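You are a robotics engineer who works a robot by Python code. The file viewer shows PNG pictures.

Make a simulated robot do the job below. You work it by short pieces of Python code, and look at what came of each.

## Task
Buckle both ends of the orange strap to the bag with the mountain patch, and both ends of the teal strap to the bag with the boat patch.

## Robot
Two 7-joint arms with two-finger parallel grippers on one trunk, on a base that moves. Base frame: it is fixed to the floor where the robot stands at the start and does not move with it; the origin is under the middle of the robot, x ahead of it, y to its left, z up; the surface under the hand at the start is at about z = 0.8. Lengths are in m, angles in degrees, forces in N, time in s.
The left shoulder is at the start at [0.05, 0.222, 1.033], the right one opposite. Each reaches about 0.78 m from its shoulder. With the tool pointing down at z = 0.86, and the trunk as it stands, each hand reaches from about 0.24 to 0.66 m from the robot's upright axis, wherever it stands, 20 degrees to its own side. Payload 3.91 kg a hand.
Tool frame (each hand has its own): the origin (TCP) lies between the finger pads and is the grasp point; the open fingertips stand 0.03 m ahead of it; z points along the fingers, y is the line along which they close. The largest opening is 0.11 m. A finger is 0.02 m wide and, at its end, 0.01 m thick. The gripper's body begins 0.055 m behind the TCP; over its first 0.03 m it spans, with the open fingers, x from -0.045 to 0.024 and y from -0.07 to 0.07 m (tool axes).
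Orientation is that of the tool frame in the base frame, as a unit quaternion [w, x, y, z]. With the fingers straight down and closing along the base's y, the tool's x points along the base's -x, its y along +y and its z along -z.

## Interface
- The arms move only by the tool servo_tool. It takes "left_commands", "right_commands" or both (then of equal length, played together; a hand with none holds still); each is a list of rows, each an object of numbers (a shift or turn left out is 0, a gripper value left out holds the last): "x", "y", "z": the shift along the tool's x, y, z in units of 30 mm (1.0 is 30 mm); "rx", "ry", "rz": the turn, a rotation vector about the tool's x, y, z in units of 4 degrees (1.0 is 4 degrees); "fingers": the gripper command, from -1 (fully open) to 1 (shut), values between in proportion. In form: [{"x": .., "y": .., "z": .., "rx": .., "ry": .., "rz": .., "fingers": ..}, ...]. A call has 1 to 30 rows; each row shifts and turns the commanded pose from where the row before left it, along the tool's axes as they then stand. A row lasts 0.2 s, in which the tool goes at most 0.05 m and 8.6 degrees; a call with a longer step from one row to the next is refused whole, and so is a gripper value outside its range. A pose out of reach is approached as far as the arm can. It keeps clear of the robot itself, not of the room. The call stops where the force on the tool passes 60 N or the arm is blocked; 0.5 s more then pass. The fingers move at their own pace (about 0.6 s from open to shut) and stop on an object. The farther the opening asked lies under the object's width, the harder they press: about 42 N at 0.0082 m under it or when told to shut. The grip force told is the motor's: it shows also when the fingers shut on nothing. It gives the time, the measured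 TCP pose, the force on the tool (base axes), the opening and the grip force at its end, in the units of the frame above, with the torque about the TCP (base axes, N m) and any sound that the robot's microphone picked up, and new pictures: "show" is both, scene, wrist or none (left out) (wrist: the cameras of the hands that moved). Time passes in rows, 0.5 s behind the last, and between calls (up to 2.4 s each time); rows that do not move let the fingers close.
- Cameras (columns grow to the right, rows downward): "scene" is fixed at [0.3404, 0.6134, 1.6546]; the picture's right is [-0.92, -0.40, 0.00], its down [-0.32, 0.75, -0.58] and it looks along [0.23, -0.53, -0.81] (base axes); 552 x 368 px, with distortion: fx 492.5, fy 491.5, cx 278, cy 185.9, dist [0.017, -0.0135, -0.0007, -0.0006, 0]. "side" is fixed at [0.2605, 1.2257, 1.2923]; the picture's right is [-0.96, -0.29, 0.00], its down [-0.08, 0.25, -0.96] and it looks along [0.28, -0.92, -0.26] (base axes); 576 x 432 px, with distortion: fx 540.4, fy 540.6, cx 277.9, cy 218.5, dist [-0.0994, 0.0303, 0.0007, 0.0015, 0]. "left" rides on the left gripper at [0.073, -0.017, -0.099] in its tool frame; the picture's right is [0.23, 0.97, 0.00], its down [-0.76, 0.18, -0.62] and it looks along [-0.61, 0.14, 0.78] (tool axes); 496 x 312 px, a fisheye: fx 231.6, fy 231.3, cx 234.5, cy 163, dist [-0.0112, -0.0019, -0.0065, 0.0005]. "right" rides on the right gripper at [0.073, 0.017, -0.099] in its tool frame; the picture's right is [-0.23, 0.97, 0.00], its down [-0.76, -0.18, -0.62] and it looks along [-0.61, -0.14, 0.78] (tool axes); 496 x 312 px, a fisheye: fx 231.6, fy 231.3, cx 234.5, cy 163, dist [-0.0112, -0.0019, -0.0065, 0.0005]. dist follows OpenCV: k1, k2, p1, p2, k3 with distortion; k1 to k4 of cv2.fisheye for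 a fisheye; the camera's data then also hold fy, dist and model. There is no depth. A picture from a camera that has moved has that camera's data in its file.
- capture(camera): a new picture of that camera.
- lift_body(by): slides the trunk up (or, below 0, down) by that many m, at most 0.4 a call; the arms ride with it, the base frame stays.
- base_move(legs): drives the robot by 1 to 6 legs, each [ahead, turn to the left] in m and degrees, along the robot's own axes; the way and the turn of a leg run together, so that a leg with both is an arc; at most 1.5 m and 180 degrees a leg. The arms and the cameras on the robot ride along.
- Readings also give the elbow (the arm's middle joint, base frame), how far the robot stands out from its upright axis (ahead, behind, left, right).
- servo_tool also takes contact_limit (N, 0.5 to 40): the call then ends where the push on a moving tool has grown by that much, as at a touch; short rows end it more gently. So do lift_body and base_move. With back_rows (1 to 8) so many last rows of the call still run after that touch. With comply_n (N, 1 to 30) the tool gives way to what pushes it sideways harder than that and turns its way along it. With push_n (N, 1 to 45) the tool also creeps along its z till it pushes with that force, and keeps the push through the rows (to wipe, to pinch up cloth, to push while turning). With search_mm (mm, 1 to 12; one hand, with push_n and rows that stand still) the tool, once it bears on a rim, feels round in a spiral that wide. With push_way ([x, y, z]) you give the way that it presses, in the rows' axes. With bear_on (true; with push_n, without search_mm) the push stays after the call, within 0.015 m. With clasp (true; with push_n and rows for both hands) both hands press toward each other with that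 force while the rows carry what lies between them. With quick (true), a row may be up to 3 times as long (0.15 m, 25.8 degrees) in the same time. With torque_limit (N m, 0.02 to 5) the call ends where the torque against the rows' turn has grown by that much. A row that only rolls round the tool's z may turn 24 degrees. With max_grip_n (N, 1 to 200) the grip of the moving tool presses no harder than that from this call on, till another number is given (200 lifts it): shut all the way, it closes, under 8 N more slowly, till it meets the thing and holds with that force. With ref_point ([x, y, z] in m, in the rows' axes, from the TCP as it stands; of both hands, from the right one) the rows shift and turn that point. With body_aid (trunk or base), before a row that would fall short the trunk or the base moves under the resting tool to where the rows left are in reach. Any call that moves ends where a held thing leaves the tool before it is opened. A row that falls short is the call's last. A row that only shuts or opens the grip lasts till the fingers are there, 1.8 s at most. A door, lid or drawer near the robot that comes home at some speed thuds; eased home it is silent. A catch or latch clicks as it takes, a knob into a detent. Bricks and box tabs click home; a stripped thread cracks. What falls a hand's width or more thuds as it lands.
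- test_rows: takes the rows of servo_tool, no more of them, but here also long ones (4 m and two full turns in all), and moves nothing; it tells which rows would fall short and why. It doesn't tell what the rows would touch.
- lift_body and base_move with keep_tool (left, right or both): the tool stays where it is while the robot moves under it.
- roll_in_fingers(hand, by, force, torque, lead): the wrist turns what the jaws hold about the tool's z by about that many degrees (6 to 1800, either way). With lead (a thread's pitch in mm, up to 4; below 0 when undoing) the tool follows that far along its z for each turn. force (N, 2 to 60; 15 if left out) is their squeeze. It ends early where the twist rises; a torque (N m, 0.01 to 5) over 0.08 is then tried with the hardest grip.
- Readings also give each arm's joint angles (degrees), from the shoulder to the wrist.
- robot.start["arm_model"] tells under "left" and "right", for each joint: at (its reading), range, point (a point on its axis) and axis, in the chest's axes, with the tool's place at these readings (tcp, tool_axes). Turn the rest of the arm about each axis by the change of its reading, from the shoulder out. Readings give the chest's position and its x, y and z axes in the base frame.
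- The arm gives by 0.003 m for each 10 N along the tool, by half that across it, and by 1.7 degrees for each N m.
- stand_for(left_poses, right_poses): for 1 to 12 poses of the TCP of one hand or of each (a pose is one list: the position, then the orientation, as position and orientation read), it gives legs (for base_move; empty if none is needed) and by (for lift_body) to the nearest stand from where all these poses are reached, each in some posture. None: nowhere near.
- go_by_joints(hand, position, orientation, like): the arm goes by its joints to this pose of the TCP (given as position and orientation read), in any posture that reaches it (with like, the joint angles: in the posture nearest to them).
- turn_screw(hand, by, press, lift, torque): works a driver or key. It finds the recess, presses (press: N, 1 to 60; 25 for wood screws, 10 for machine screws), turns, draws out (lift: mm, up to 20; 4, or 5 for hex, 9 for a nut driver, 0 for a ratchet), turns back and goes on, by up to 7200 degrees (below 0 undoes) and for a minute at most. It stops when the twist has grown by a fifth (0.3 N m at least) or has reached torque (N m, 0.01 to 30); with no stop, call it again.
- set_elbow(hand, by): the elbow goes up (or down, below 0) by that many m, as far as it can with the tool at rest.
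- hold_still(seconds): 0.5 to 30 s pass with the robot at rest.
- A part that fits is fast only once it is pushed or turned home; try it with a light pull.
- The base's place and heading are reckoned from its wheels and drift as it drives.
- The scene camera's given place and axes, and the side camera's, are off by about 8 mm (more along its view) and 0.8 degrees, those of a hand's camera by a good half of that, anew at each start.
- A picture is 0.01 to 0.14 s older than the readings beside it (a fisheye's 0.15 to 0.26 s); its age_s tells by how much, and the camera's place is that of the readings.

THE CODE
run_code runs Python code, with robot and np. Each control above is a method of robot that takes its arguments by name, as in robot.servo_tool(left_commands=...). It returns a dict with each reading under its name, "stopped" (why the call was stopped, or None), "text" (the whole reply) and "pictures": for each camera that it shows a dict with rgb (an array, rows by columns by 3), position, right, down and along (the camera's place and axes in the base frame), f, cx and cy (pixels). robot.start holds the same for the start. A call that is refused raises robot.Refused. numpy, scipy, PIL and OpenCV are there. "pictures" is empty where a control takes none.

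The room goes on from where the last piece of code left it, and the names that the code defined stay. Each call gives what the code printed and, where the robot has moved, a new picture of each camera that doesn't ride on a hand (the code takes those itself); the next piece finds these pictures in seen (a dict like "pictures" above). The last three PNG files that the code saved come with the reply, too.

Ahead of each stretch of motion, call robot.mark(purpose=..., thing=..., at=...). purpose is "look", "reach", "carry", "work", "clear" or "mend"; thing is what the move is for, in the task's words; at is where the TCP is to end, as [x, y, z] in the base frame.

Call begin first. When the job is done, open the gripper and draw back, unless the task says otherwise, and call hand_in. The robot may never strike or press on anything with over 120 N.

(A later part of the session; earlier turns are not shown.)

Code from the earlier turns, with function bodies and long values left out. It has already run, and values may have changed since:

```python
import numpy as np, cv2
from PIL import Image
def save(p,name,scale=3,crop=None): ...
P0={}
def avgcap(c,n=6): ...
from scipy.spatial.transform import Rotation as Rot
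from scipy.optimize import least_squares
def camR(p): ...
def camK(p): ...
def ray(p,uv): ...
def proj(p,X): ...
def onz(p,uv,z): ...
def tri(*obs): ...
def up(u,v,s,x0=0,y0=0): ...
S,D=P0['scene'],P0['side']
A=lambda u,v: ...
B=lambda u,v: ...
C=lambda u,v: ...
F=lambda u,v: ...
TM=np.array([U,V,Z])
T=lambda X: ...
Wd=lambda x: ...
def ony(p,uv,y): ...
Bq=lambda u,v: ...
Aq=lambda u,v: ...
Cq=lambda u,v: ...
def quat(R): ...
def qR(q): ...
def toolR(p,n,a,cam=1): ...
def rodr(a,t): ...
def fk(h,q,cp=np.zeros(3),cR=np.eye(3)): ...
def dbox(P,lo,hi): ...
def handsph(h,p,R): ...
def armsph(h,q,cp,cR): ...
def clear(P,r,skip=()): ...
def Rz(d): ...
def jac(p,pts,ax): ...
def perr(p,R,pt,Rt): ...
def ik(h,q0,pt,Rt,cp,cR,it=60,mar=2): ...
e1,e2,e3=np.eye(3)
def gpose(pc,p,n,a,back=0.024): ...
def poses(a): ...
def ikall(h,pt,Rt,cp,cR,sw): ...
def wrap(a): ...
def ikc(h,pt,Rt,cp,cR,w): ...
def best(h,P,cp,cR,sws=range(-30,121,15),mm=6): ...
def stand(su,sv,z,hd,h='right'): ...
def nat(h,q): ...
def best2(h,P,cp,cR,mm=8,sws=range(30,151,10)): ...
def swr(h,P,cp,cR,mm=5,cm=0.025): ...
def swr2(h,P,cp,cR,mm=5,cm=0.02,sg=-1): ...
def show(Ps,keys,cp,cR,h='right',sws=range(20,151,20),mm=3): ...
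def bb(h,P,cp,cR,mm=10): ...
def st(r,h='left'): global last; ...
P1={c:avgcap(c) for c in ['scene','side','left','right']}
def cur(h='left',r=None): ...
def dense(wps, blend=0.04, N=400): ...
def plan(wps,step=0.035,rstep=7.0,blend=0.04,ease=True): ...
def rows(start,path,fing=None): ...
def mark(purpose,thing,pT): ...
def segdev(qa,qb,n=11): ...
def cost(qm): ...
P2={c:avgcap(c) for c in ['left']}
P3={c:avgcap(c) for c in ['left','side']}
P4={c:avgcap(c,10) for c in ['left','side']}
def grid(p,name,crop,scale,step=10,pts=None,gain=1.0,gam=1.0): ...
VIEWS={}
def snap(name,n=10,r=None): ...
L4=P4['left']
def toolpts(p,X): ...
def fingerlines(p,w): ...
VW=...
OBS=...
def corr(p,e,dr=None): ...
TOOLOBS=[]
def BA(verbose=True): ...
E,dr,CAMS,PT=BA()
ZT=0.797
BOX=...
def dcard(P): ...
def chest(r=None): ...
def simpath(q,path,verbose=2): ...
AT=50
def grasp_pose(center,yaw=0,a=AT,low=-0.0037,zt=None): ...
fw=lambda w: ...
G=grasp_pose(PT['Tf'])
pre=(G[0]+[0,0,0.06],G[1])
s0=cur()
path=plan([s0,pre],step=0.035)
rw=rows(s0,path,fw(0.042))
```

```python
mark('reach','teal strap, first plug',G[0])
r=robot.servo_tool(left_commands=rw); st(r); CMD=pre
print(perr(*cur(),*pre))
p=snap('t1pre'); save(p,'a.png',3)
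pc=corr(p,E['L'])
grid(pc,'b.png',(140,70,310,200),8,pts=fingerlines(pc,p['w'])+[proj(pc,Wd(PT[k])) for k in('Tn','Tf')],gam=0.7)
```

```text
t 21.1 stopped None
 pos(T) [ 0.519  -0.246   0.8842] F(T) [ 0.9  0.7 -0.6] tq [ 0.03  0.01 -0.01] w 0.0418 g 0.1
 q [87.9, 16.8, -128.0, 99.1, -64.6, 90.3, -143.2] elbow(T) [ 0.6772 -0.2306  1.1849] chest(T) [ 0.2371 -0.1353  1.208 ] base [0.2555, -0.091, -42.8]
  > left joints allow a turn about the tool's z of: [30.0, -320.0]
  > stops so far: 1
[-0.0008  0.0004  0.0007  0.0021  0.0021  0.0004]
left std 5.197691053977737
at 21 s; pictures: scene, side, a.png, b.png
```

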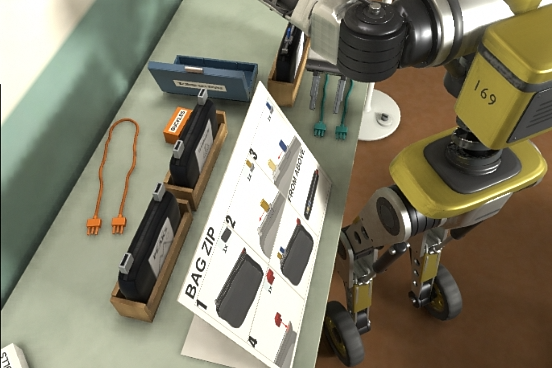

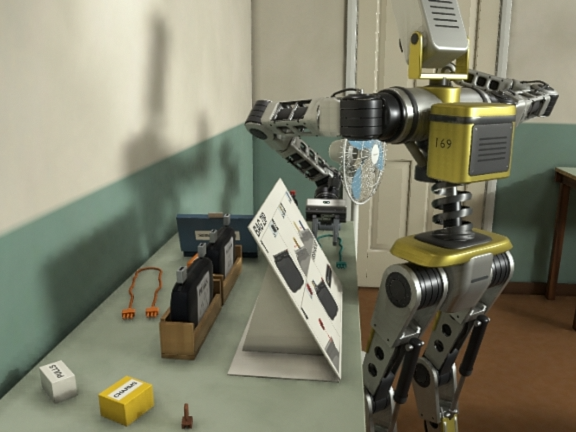

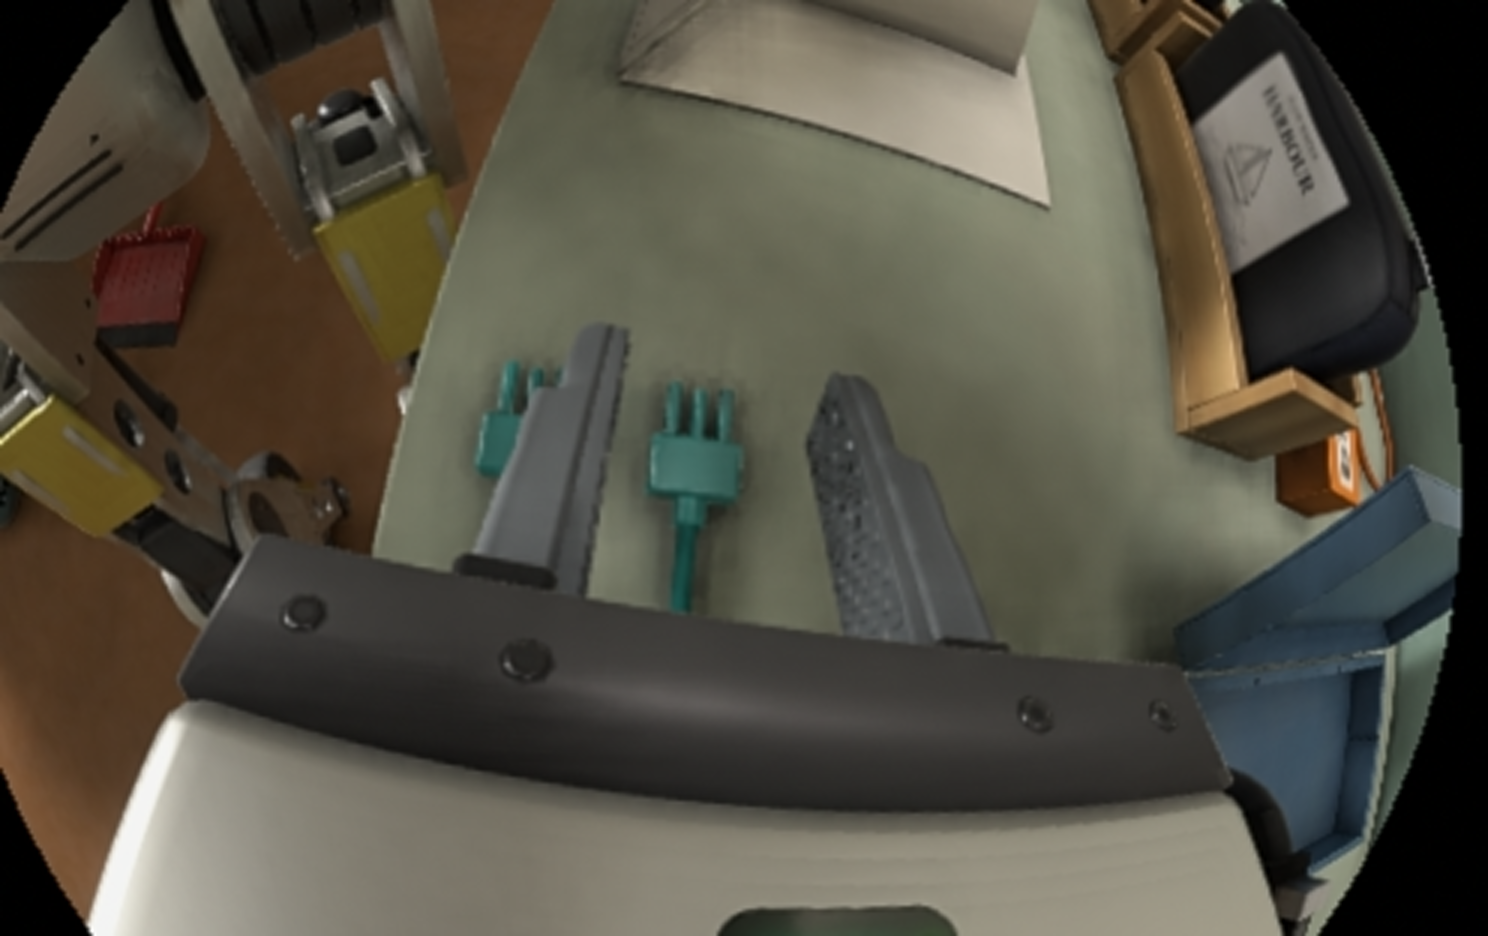

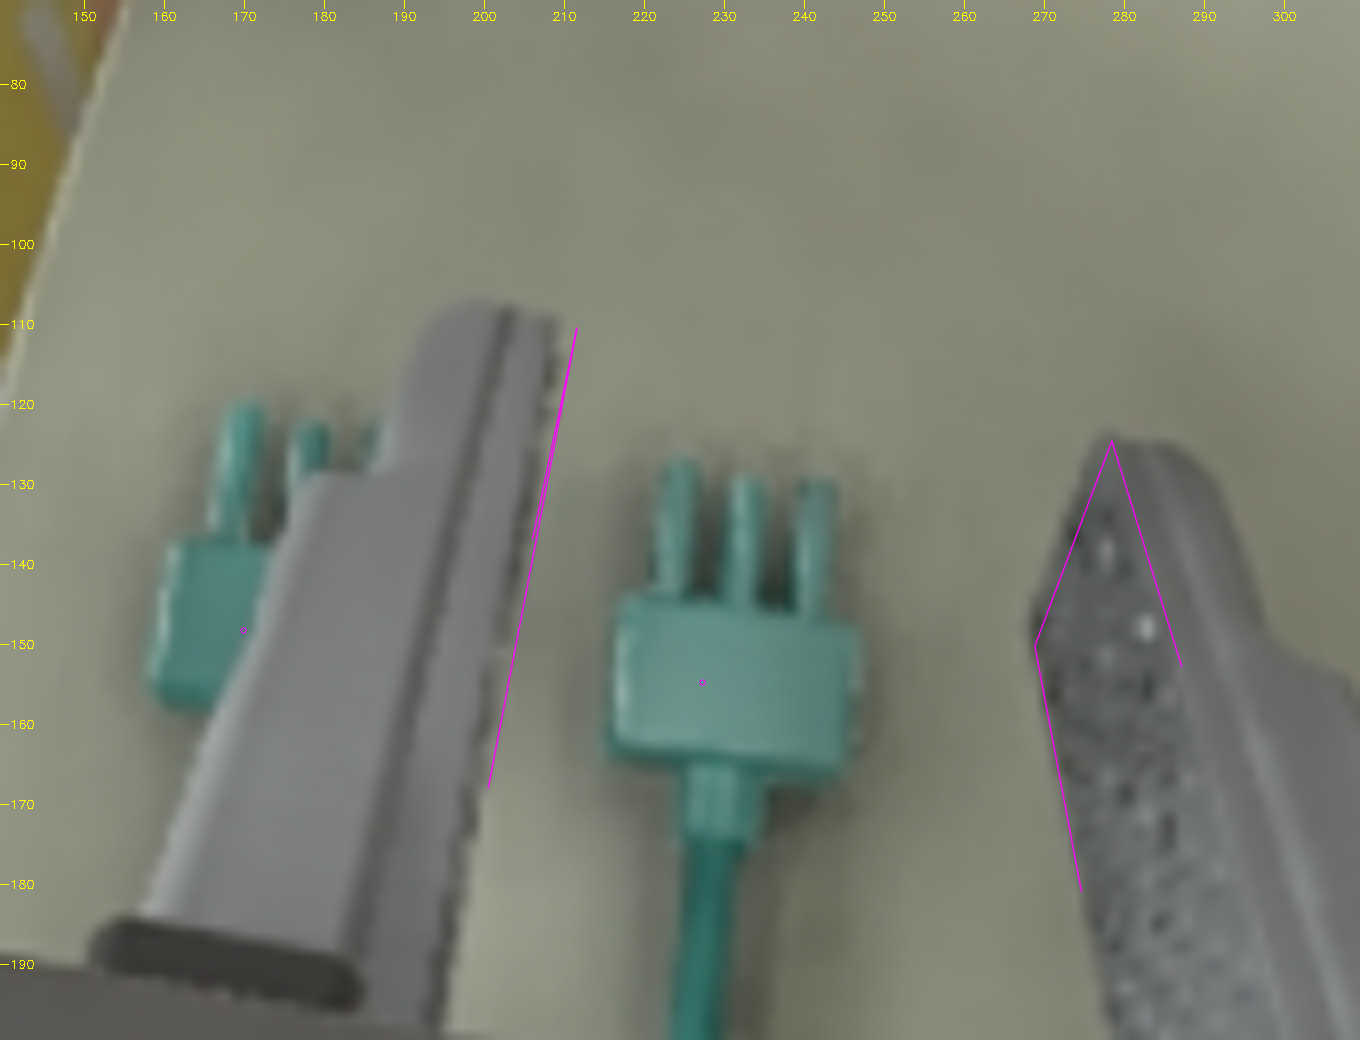

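```python
VW['t1pre']=(VIEWS['t1pre'],'L',2)
H=lambda u,v:up(u,v,8,140,70)
OBS['Tf']['t1pre']=H(735,688); OBS['cBR']['t1pre']=F(621,77); OBS['cfoot']['t1pre']=F(1049,208); OBS['stB']['t1pre']=F(1178,432)
OBS['cBL'].pop('L2')
w=0.0418/2+0.0003
TOOLOBS[:]=[('t1pre',[0.0095,-w,0.03],H(560,315),0.6),('t1pre',[0.0095,w,0.03],H(1108,433),0.6),('t1pre',[-0.0095,w,0.03],H(1030,630),0.8)]
w=0.0553; H5=lambda u,v:up(u,v,5,90,85)
TOOLOBS+=[('L4',[0.0095,-w,0.03],H5(335,78),0.6),('L4',[-0.0095,-w,0.03],H5(329,215),0.8),('L4',[0.0095,w,0.03],H5(1165,255),0.6),('L4',[-0.0095,w,0.03],H5(1113,352),0.8)]
E,dr,CAMS,PT=BA()
pc=CAMS['t1pre']; zt=PT['Tf'][2]
cs=[T(onz(pc,H(*uv),zt)) for uv in [(622,592),(864,622),(845,778),(606,748)]]
print(np.array(cs)); print('center',np.mean(cs,0),'w',np.linalg.norm(cs[1]-cs[0]),np.linalg.norm(cs[2]-cs[3]),'l',np.linalg.norm(cs[0]-cs[3]),np.linalg.norm(cs[1]-cs[2]))
for uv in [(682,457),(748,473),(817,478),(722,840),(697,1030),(655,560),(693,565),(795,580),(832,585)]: print(uv,T(onz(pc,H(*uv),zt-0.004)))
```

```text
S [ -0.4687   1.6204 -14.7367] [-0.351  -0.0662  0.0164]
D [ -4.1312 -12.7681   8.6986] [-0.1382 -0.0757  0.0643]
L [-3.5481  0.684   0.8863] [0.1312 0.1185 0.1492]
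R [ 1.3941  4.7561 -0.1217] [-0.079  -0.0416  0.119 ]
drift [-0.0013 -0.0026 -0.0063]
Tn [ 0.4726 -0.2302  0.8043] {'S': 0.3, 'R0': 0.2, 'R1': 0.5, 'L0': 0.6, 'L3': 0.6, 'L4': 0.5}
Tf [ 0.5233 -0.2271  0.806 ] {'S': 0.6, 'R0': 0.3, 'R1': 0.4, 'L0': 0.5, 'L3': 0.6, 'L4': 0.9, 't1pre': 0.2}
cBR [ 0.4709 -0.0759  0.7991] {'S': 0.6, 'D': 1.4, 'R0': 1.6, 'R1': 0.4, 'L0': 0.1, 'L3': 0.7, 'L4': 1.1, 't1pre': 1.0}
cBL [0.4692 0.3421 0.8037] {'L0': 0.4, 'R1': 0.8, 'D': 0.1}
cTR [ 0.6212 -0.0766  1.0624] {'S': 0.5, 'D': 0.6, 'R1': 1.0, 'L3': 0.5}
cTL [0.6233 0.3438 1.0648] {'S': 0.4, 'D': 0.6, 'L2': 4.4}
cfoot [ 0.6637 -0.0766  0.7969] {'R0': 0.6, 'R1': 0.7, 'L3': 0.6, 'L4': 0.5, 't1pre': 0.1}
cfootL [0.664  0.3416 0.7987] {'S': 0.3, 'D': 0.3}
st3 [ 0.6018 -0.2841  0.8002] {'S': 0.1, 'R0': 0.2, 'R1': 1.2, 'L3': 0.6, 'L4': 0.7}
stB [ 0.734  -0.1676  0.7978] {'S': 0.8, 'R0': 0.4, 'R1': 0.2, 'L3': 0.6, 'L4': 0.4, 't1pre': 0.2}
stM [0.7349 0.2997 0.7976] {'S': 0.1, 'D': 0.1}
B2 [ 0.7598 -0.1284  0.9557] {'S': 0.1, 'D': 0.1, 'R1': 0.5, 'L3': 0.7, 'L4': 0.2}
B1 [0.7607 0.0141 0.9558] {'S': 0.2, 'D': 0.2, 'L3': 0.1}
M2 [0.7605 0.117  0.9566] {'S': 0.4, 'D': 0.0, 'R1': 0.8}
M1 [0.7608 0.2606 0.9577] {'S': 0.2, 'D': 0.2, 'R1': 0.6}
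Of [0.9252 0.1325 0.8047] {'S': 0.4, 'D': 0.9, 'L4': 1.4}
On [0.8776 0.1176 0.8045] {'S': 0.2, 'D': 0.2}
lid [ 0.9205 -0.2236  0.9247] {'S': 0.1, 'D': 0.1}
tcorner [ 0.4321 -0.7245  0.7827] {'S': 0.1, 'R0': 0.7, 'R1': 0.3, 'D': 0.2}
t1pre [0.0095, -0.0212, 0.03] [1.2321 0.4457]
t1pre [0.0095, 0.0212, 0.03] [-1.5253 -0.5058]
t1pre [-0.0095, 0.0212, 0.03] [-0.6791 -1.3888]
L4 [0.0095, -0.0553, 0.03] [-0.1345  0.4913]
L4 [-0.0095, -0.0553, 0.03] [-0.4768 -0.5772]
L4 [0.0095, 0.0553, 0.03] [ 1.2408 -0.0555]
L4 [-0.0095, 0.0553, 0.03] [0.6376 2.3168]
[[ 0.5095 -0.2186  0.806 ]
 [ 0.5369 -0.2168  0.806 ]
 [ 0.5371 -0.2349  0.806 ]
 [ 0.5106 -0.2362  0.806 ]]
center [ 0.5235 -0.2266  0.806 ] w 0.027476607855663176 0.026606154742388654 l 0.017660314146368237 0.018064669724601055
(682, 457) [ 0.5139 -0.2001  0.802 ]
(748, 473) [ 0.5218 -0.2005  0.802 ]
(817, 478) [ 0.5299 -0.1994  0.802 ]
(722, 840) [ 0.5251 -0.2434  0.802 ]
(697, 1030) [ 0.5255 -0.2646  0.802 ]
(655, 560) [ 0.5128 -0.213   0.802 ]
(693, 565) [ 0.5172 -0.2128  0.802 ]
(795, 580) [ 0.529  -0.2122  0.802 ]
(832, 585) [ 0.5334 -0.212   0.802 ]
at 21 s; pictures: none, as the robot has not moved
```

```python
def go(wps,fing=None,step=0.035,rstep=7.0,blend=0.04,ease=True,**kw):
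    global CMD
    path=plan([CMD]+list(wps),step=step,rstep=rstep,blend=blend,ease=ease)
    r=robot.servo_tool(left_commands=rows(CMD,path,fing),**kw); st(r)
    CMD=wps[-1] if not r['stopped'] else cur()
    print(' err mm/deg',(perr(*cur(),*wps[-1])*[1e3,1e3,1e3,57.3,57.3,57.3]).round(1))
    return r
G=grasp_pose([0.5235,-0.2266],yaw=3)
r=go([(G[0]+[0,0,0.006],G[1])],fing=fw(0.038),step=0.02)
p=snap('t1low'); pc=corr(p,E['L'])
grid(pc,'b.png',(170,70,300,180),10,pts=fingerlines(pc,p['w'])+[proj(pc,Wd(PT[k])) for k in('Tn','Tf')],gam=0.7)
```

```text
t 22.3 stopped None
 pos(T) [ 0.5257 -0.2443  0.8288] F(T) [-1.1 -0.2 -0.1] tq [ 0.    0.   -0.01] w 0.0377 g 0.0
 q [77.8, 17.0, -126.5, 89.1, -70.6, 90.0, -145.6] elbow(T) [ 0.6728 -0.2192  1.1382] chest(T) [ 0.2377 -0.1365  1.2108] base [0.2555, -0.0909, -42.8]
  > left joints allow a turn about the tool's z of: [30.0, -320.0]
  > stops so far: 1
 err mm/deg [-1.2 -2.5  2.1 -0.   0.1  0.1]
left std 4.502489820806194
at 22 s; pictures: scene, side, b.png
```

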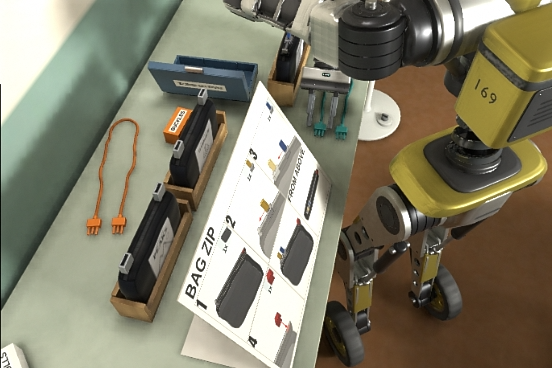

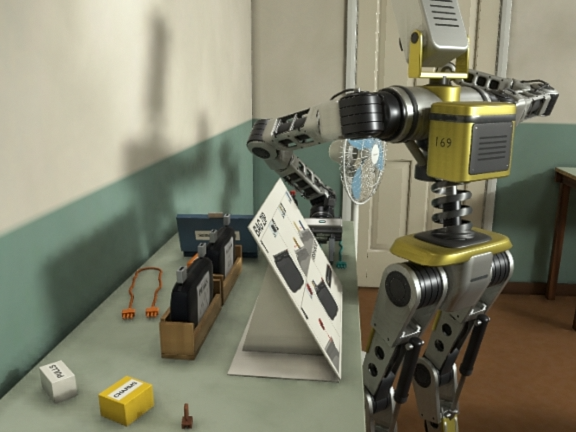

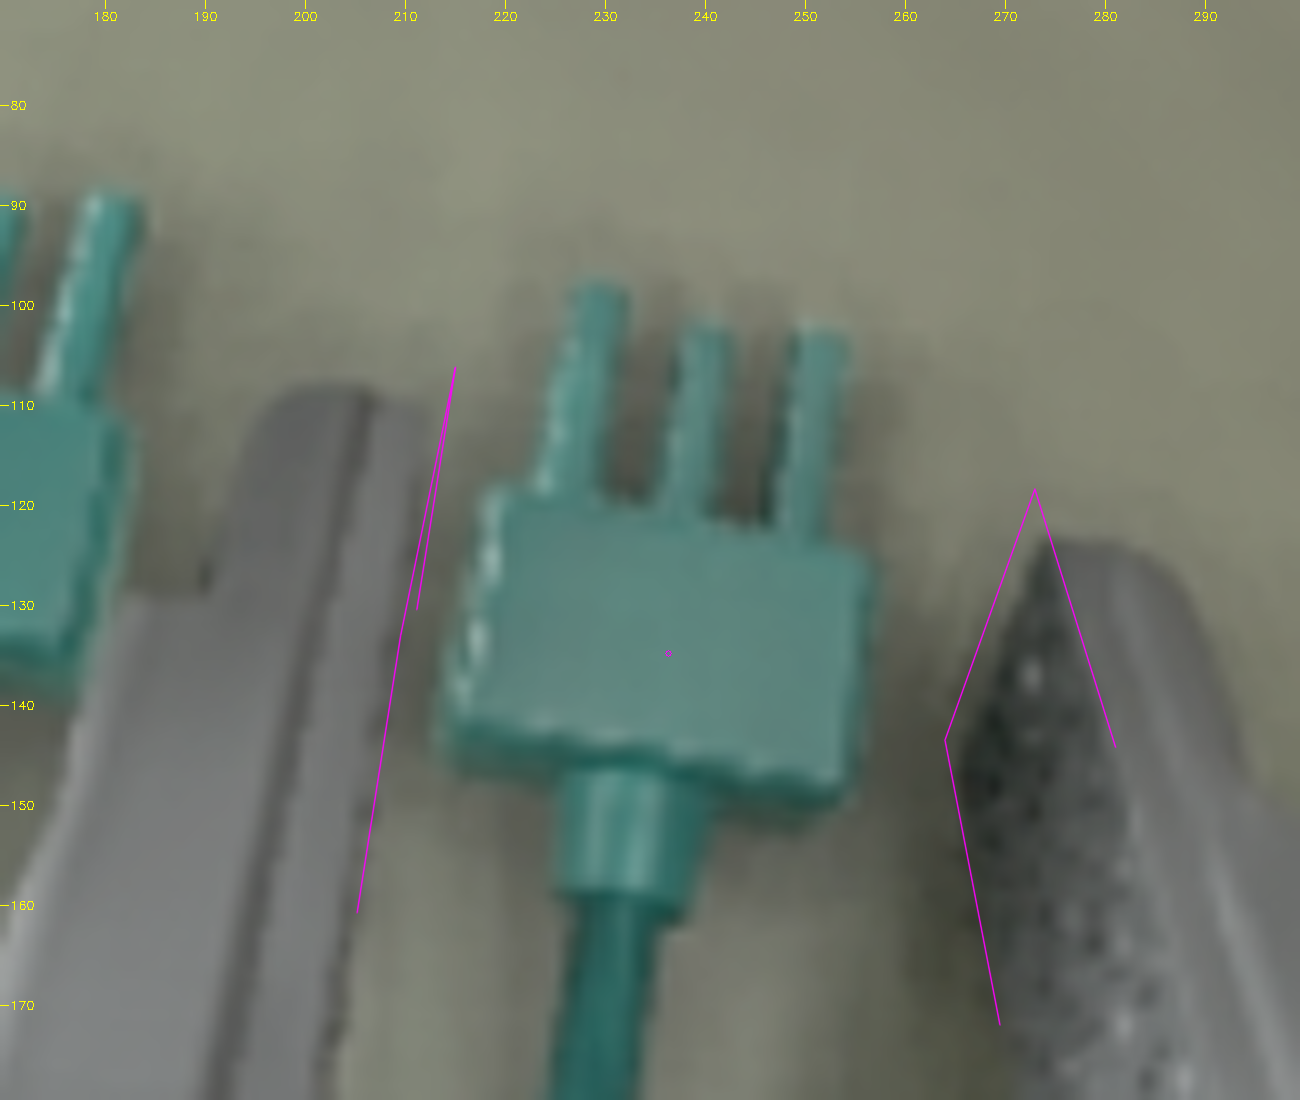

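```python
ext=[]
for p_,r_ in ((P0['left'],robot.start),):
    tp,tR=np.array(r_['left_position']),qR(r_['left_orientation']); ext.append((tR.T@(p_['position']-tp),tR.T@camR(p_)))
for k in('hover','t1pre','t1low'):
    p_=VIEWS[k]; tp,tR=p_['tool']; ext.append((tR.T@(p_['position']-tp),tR.T@camR(p_)))
for e in ext: print(e[0],Rot.from_matrix(e[1]).as_rotvec())
CT=ext[0][0]; CRt=Rot.from_matrix([e[1] for e in ext[:3]]).mean().as_matrix(); print(CRt.T)
def fixtool(p):
    R=Rot.from_matrix(camR(p)@CRt.T).as_matrix(); p['tool']=(p['position']-R@CT,R); return p
def snap(name,n=10):
    p=fixtool(avgcap('left',n)); p['w']=last['left_width']; VIEWS[name]=p
    print(name,'tool(T)',T(p['tool'][0]),'vs cmd',(perr(T(p['tool'][0]),TM@p['tool'][1],*CMD)*[1e3,1e3,1e3,57.3,57.3,57.3]).round(1)); return p
for k in VIEWS: fixtool(VIEWS[k]); print(k,T(VIEWS[k]['tool'][0]))
VW['t1low']=(VIEWS['t1low'],'L',2); H=lambda u,v:up(u,v,10,170,70)
OBS['Tf']['t1low']=H(662,640)
w=0.0377/2+0.0003
TOOLOBS+=[('t1low',[0.0095,-w,0.03],H(428,400),0.6),('t1low',[0.0095,w,0.03],H(1045,535),0.6),('t1low',[-0.0095,w,0.03],H(957,780),0.8)]
E,dr,CAMS,PT=BA()
pc=CAMS['t1low']
grid(pc,'b.png',(170,70,300,180),10,pts=fingerlines(pc,pc['w'])+[proj(pc,Wd(PT[k])) for k in('Tn','Tf')],gam=0.7)
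zt=PT['Tf'][2]
cs=[T(onz(pc,H(*uv),zt)) for uv in [(486,485),(880,555),(853,800),(440,735)]]
print(np.array(cs)); print('center',np.mean(cs,0),'w',np.linalg.norm(cs[1]-cs[0]),np.linalg.norm(cs[2]-cs[3]),'l',np.linalg.norm(cs[0]-cs[3]),np.linalg.norm(cs[1]-cs[2]))
for uv in [(603,283),(708,322),(822,328),(620,900),(595,1090)]: print(uv,T(onz(pc,H(*uv),zt-0.004)))
```

```text
[ 0.0737 -0.0172 -0.0983] [-0.5677 -0.4532  1.2879]
[ 0.0729 -0.0182 -0.097 ] [-0.5691 -0.4505  1.2873]
[ 0.0735 -0.0181 -0.099 ] [-0.5696 -0.451   1.288 ]
[ 0.0722 -0.0181 -0.1018] [-0.5687 -0.448   1.2903]
[[ 0.2266  0.974  -0.0001]
 [-0.7606  0.1769 -0.6246]
 [-0.6083  0.1416  0.7809]]
hover [ 0.5163 -0.2882  1.089 ]
t1pre [ 0.5182 -0.2468  0.8846]
t1low [ 0.5251 -0.2478  0.83  ]
S [ -0.7379   1.2535 -12.6448] [-0.3595 -0.0033 -0.0123]
D [ -4.1154 -12.3067  11.6699] [-0.1443 -0.0483  0.0137]
L [-4.1166  0.9466  2.197 ] [0.2657 0.037  0.1412]
R [1.0314 4.2284 0.7552] [-0.0451 -0.078   0.1081]
drift [-0.0018 -0.0025 -0.0055]
Tn [ 0.4715 -0.23    0.8044] {'S': 0.3, 'R0': 0.2, 'R1': 0.6, 'L0': 0.6, 'L3': 0.5, 'L4': 0.5}
Tf [ 0.5221 -0.2269  0.8066] {'S': 0.5, 'R0': 0.4, 'R1': 0.3, 'L0': 0.6, 'L3': 0.6, 'L4': 0.8, 't1pre': 0.7, 't1low': 0.3}
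cBR [ 0.4699 -0.0763  0.7988] {'S': 0.7, 'D': 1.4, 'R0': 1.7, 'R1': 0.4, 'L0': 0.1, 'L3': 0.9, 'L4': 1.0, 't1pre': 1.3}
cBL [0.468  0.3409 0.8033] {'L0': 0.4, 'R1': 0.7, 'D': 0.1}
cTR [ 0.6203 -0.077   1.0614] {'S': 0.4, 'D': 0.6, 'R1': 0.9, 'L3': 0.4}
cTL [0.6221 0.343  1.0639] {'S': 0.4, 'D': 0.5, 'L2': 3.9}
cfoot [ 0.6624 -0.0766  0.7962] {'R0': 0.6, 'R1': 0.6, 'L3': 0.6, 'L4': 0.5, 't1pre': 0.2}
cfootL [0.6624 0.3408 0.7983] {'S': 0.3, 'D': 0.3}
st3 [ 0.6004 -0.2837  0.8001] {'S': 0.1, 'R0': 0.2, 'R1': 1.3, 'L3': 0.5, 'L4': 0.7}
stB [ 0.7323 -0.1676  0.7971] {'S': 0.7, 'R0': 0.5, 'R1': 0.2, 'L3': 0.6, 'L4': 0.3, 't1pre': 0.2}
stM [0.7332 0.299  0.7971] {'S': 0.1, 'D': 0.1}
B2 [ 0.7585 -0.1286  0.9547] {'S': 0.1, 'D': 0.1, 'R1': 0.4, 'L3': 0.6, 'L4': 0.3}
B1 [0.7594 0.0138 0.9548] {'S': 0.2, 'D': 0.2, 'L3': 0.1}
M2 [0.759  0.1166 0.9558] {'S': 0.4, 'D': 0.1, 'R1': 0.8}
M1 [0.7592 0.26   0.9568] {'S': 0.2, 'D': 0.2, 'R1': 0.6}
Of [0.9233 0.1322 0.804 ] {'S': 0.4, 'D': 0.9, 'L4': 1.3}
On [0.8757 0.1173 0.8037] {'S': 0.2, 'D': 0.2}
lid [ 0.919  -0.2235  0.9237] {'S': 0.1, 'D': 0.1}
tcorner [ 0.4315 -0.7243  0.7822] {'S': 0.1, 'R0': 0.6, 'R1': 0.3, 'D': 0.2}
t1pre [0.0095, -0.0212, 0.03] [0.8047 0.6815]
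t1pre [0.0095, 0.0212, 0.03] [-1.0539 -0.0635]
t1pre [-0.0095, 0.0212, 0.03] [-0.3246 -0.6356]
L4 [0.0095, -0.0553, 0.03] [-0.5437  0.1362]
L4 [-0.0095, -0.0553, 0.03] [-0.8363 -0.9514]
L4 [0.0095, 0.0553, 0.03] [ 0.7966 -0.5033]
L4 [-0.0095, 0.0553, 0.03] [0.26   1.9389]
t1low [0.0095, -0.01915, 0.03] [1.3466 0.6976]
t1low [0.0095, 0.01915, 0.03] [-0.0814 -0.13  ]
t1low [-0.0095, 0.01915, 0.03] [-0.1438 -0.4567]
[[ 0.5086 -0.2191  0.8066]
 [ 0.5352 -0.2171  0.8066]
 [ 0.5362 -0.2343  0.8066]
 [ 0.5094 -0.2364  0.8066]]
center [ 0.5223 -0.2267  0.8066] w 0.026628049291323824 0.026899775257711766 l 0.017350121399138423 0.01721271349573557
(603, 283) [ 0.5133 -0.2002  0.8026]
(708, 322) [ 0.5211 -0.2012  0.8026]
(822, 328) [ 0.5291 -0.1993  0.8026]
(620, 900) [ 0.5231 -0.2433  0.8026]
(595, 1090) [ 0.524  -0.2557  0.8026]
at 22 s; pictures: b.png
```

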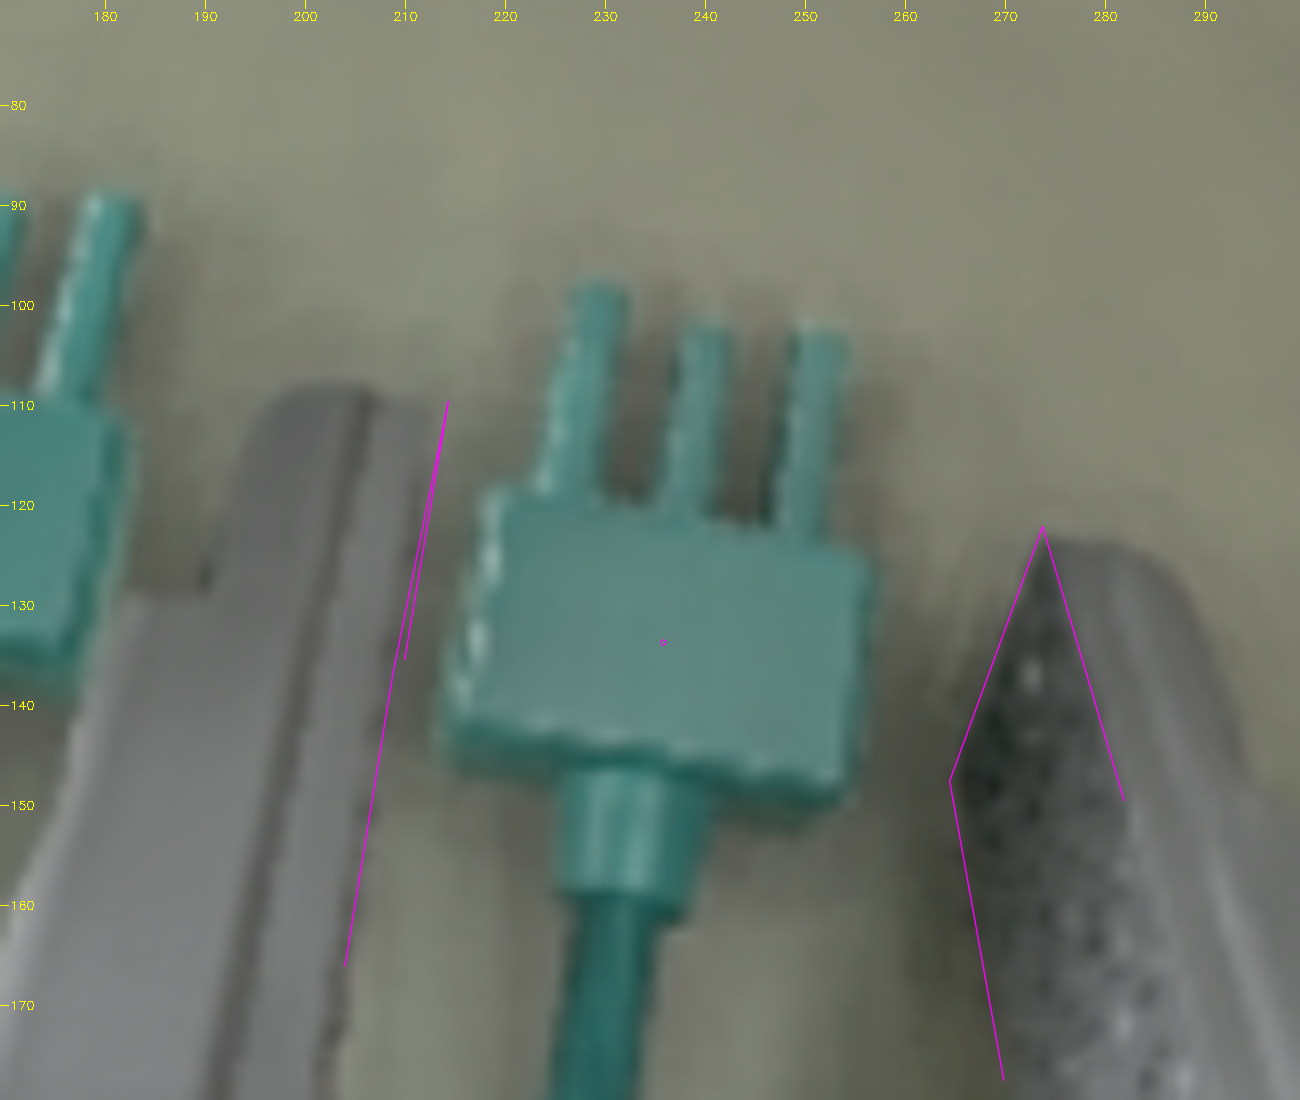

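```python
CT=np.array([0.073,-0.017,-0.099])
for k in VIEWS: fixtool(VIEWS[k])
E,dr,CAMS,PT=BA(False); print(PT['Tf'],E['L'])
def tnow():
    p=fixtool(robot.capture(camera='left')['pictures']['left']); return T(p['tool'][0]),TM@p['tool'][1]
G=grasp_pose(PT['Tf'],yaw=3)
path=[(np.r_[G[0][:2],CMD[0][2]-d],G[1]) for d in np.arange(1,11)*0.001]
r=robot.servo_tool(left_commands=rows(CMD,path),contact_limit=2.5); st(r)
print(tnow()[0],G[0])
```

```text
[ 0.5218 -0.2259  0.8067] [-0.0041 -0.0001  0.0023  0.0047  0.0004  0.0024]
t 23.9 stopped stopped in row 5 (left hand): the force on the tool changed by as much as was asked; the commanded pose now lies on the row's line, as far along as the tool got
 pos(T) [ 0.5237 -0.2466  0.8267] F(T) [ 0.2 -0.1  0.9] tq [0.04 0.02 0.04] w 0.0377 g 0.1
 q [77.4, 16.7, -126.5, 89.1, -70.8, 89.8, -145.3] elbow(T) [ 0.6728 -0.2204  1.1351] chest(T) [ 0.2376 -0.1365  1.2107] base [0.2555, -0.0909, -42.8]
  > left joints allow a turn about the tool's z of: [30.0, -320.0]
  > stops so far: 1
  > stopped in row 5 (left hand): the force on the tool changed by as much as was asked; the commanded pose now lies on the row's line, as far along as the tool got
[ 0.521  -0.246   0.8282] [ 0.5229 -0.2461  0.8249]
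at 24 s; pictures: scene, side
```

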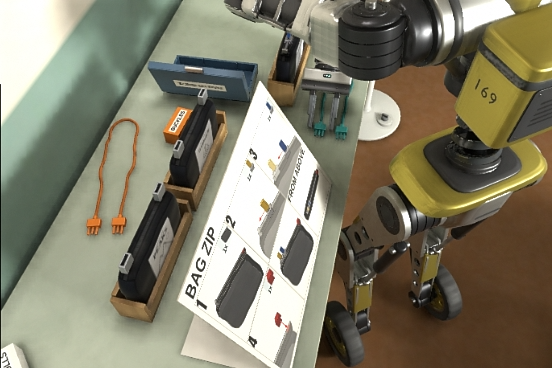

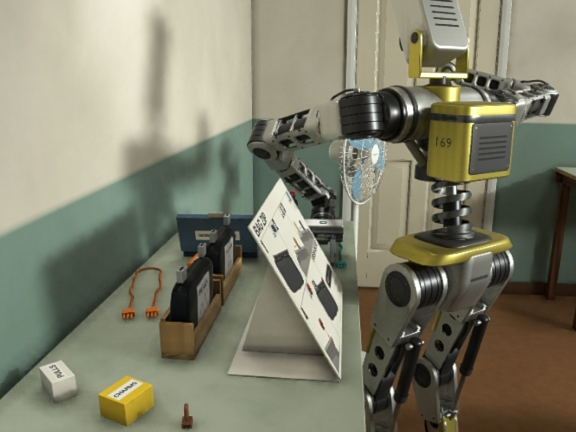

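```python
CMD=(np.r_[G[0][:2],0.8272],G[1])
p=snap('t1touch',16); pc=corr(p,E['L'])
grid(pc,'b.png',(170,70,300,180),10,gam=0.8)
s=avgcap('scene',4); grid(s,'a.png',(295,90,365,150),14)
print([robot.capture(camera='left')['pictures']['left']['position'] for i in range(2)])
```

```text
left std 3.9626588632430066
t1touch tool(T) [ 0.521  -0.246   0.8282] vs cmd [ 1.9 -0.1 -1.  -0.1  0.1  0.2]
scene std 0.6198144052547107
[array([ 0.5452, -0.185 ,  0.9477]), array([ 0.5452, -0.185 ,  0.9477])]
at 24 s; pictures: b.png, a.png
```

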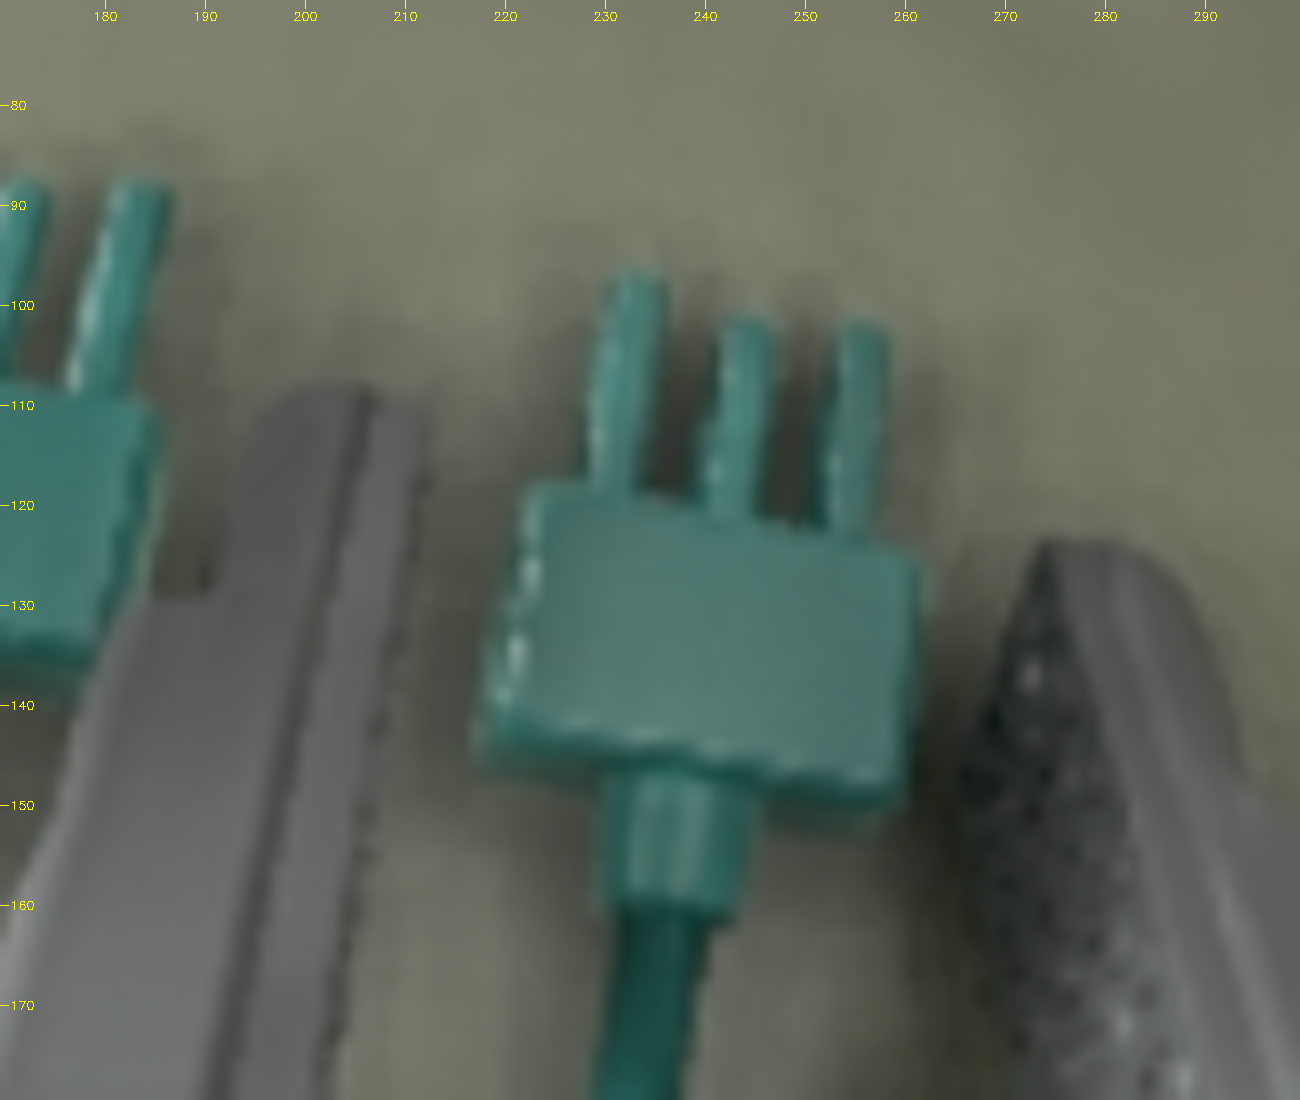

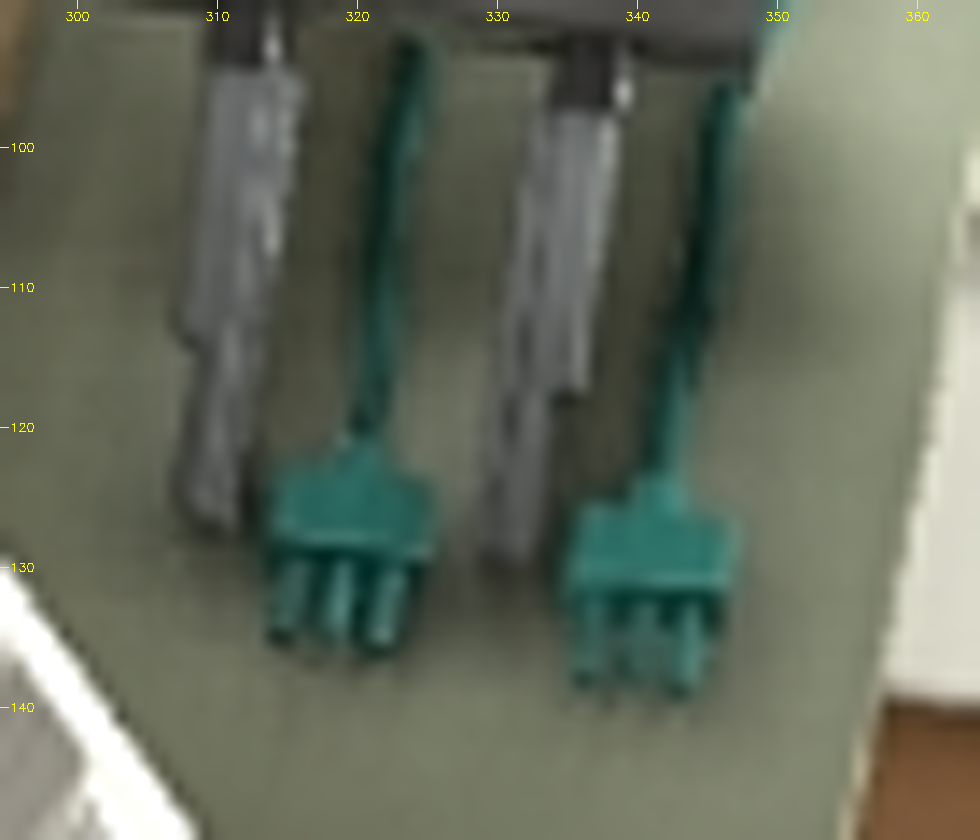

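```python
path=[(CMD[0]+[0.0005,0,-d],G[1]) for d in np.arange(1,6)*0.0008]
r=robot.servo_tool(left_commands=rows(CMD,path),contact_limit=4); st(r)
print(tnow()[0],G[0])
p=snap('t1touch2',16); pc=corr(p,E['L'])
grid(pc,'b.png',(170,70,300,180),10,gam=0.8)
```

```text
t 25.1 stopped stopped in row 4 (left hand): the force on the tool changed by as much as was asked; the commanded pose now lies on the row's line, as far along as the tool got
 pos(T) [ 0.524  -0.2467  0.8267] F(T) [ 0.3 -0.2  0.1] tq [0.01 0.03 0.01] w 0.0377 g 0.1
 q [77.4, 16.8, -126.4, 89.1, -70.8, 89.8, -145.4] elbow(T) [ 0.6707 -0.2223  1.1362] chest(T) [ 0.2376 -0.1365  1.2107] base [0.2555, -0.091, -42.8]
  > left joints allow a turn about the tool's z of: [30.0, -320.0]
  > stops so far: 1
  > stopped in row 4 (left hand): the force on the tool changed by as much as was asked; the commanded pose now lies on the row's line, as far along as the tool got
[ 0.5213 -0.246   0.8283] [ 0.5229 -0.2461  0.8249]
left std 3.0788359720483305
t1touch2 tool(T) [ 0.5213 -0.246   0.8283] vs cmd [ 1.6 -0.1 -1.1 -0.1  0.1  0.2]
at 25 s; pictures: scene, side, b.png
```

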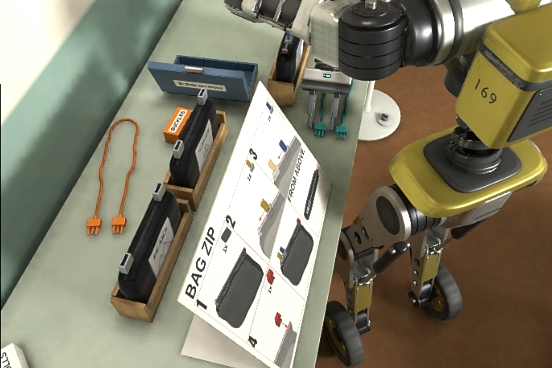

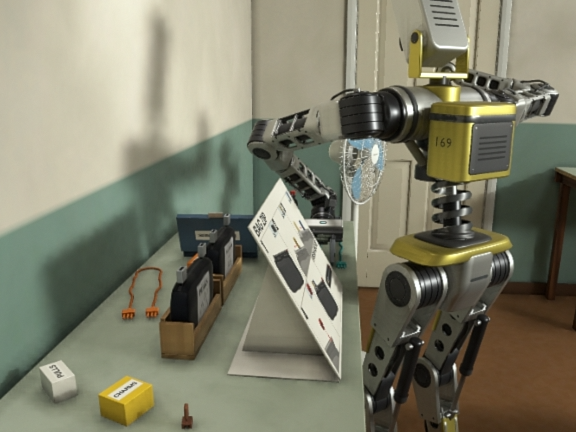

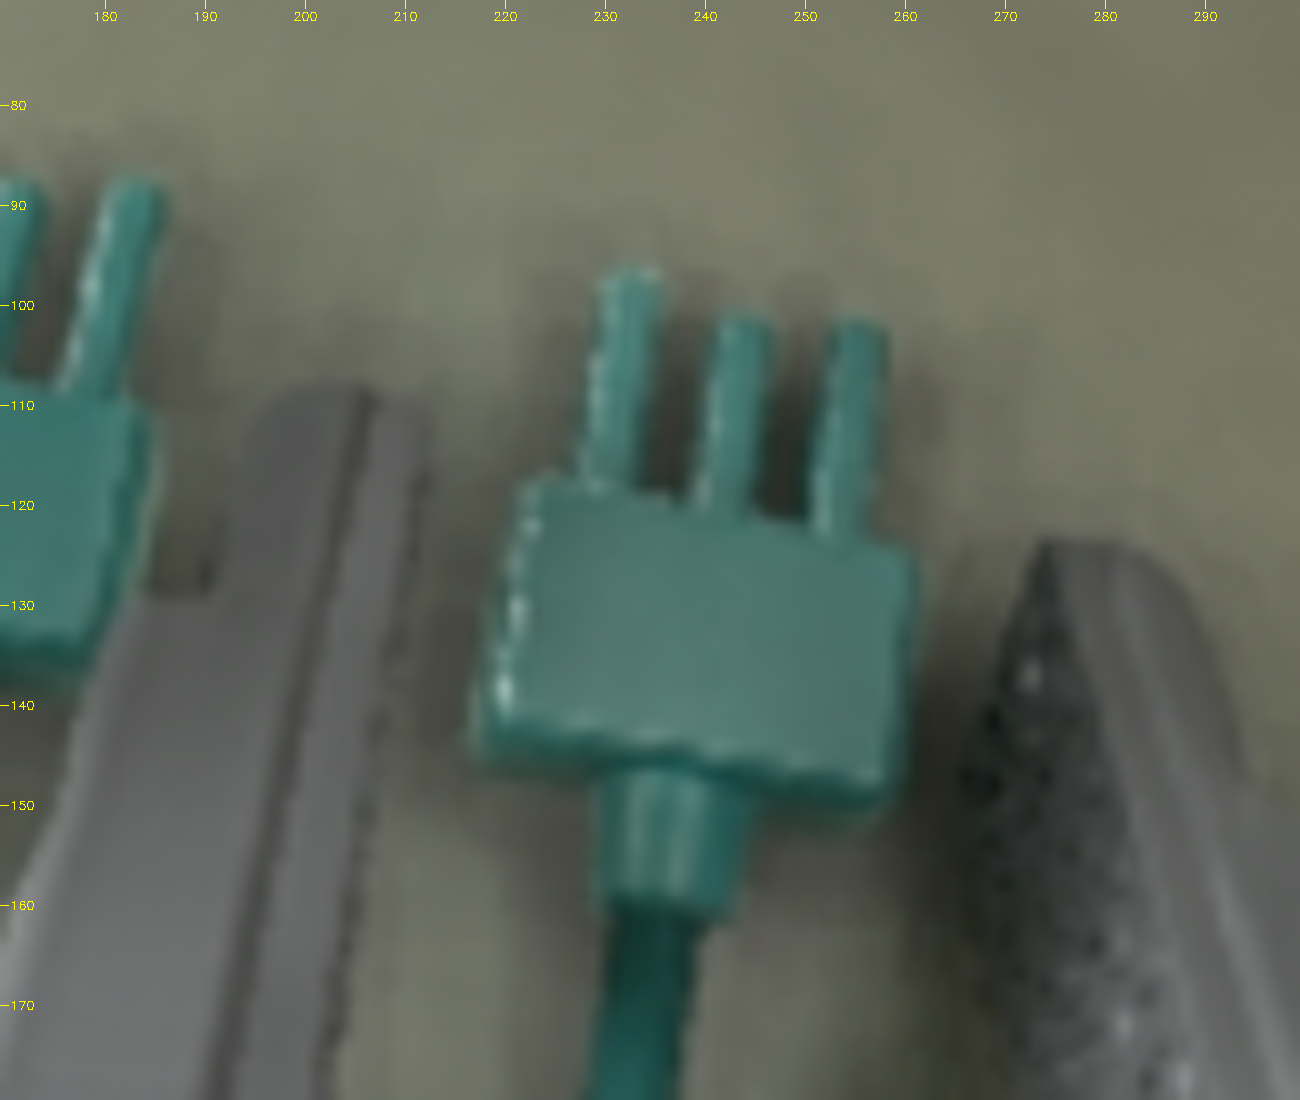

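```python
ZT=0.7997
CMD=(CMD[0]+[0.0004,0,0],CMD[1])
r=robot.servo_tool(left_commands=[{'fingers':1.0}]); st(r)
p=snap('t1grip',16); pc=corr(p,E['L'])
grid(pc,'b.png',(170,70,300,180),10,gam=0.8)
```

```text
t 25.7 stopped None
 pos(T) [ 0.524  -0.2467  0.8267] F(T) [0.1 0.8 0.4] tq [-0.02 -0.01  0.01] w 0.0256 g 41.7
 q [77.4, 16.8, -126.4, 89.1, -70.8, 89.8, -145.4] elbow(T) [ 0.6716 -0.221   1.1335] chest(T) [ 0.2376 -0.1365  1.2107] base [0.2555, -0.0909, -42.8]
  > left joints allow a turn about the tool's z of: [30.0, -320.0]
  > stops so far: 1
left std 3.623822443735808
t1grip tool(T) [ 0.5213 -0.2461  0.8283] vs cmd [ 2.  -0.  -1.1 -0.1  0.1  0.2]
at 26 s; pictures: scene, side, b.png
```

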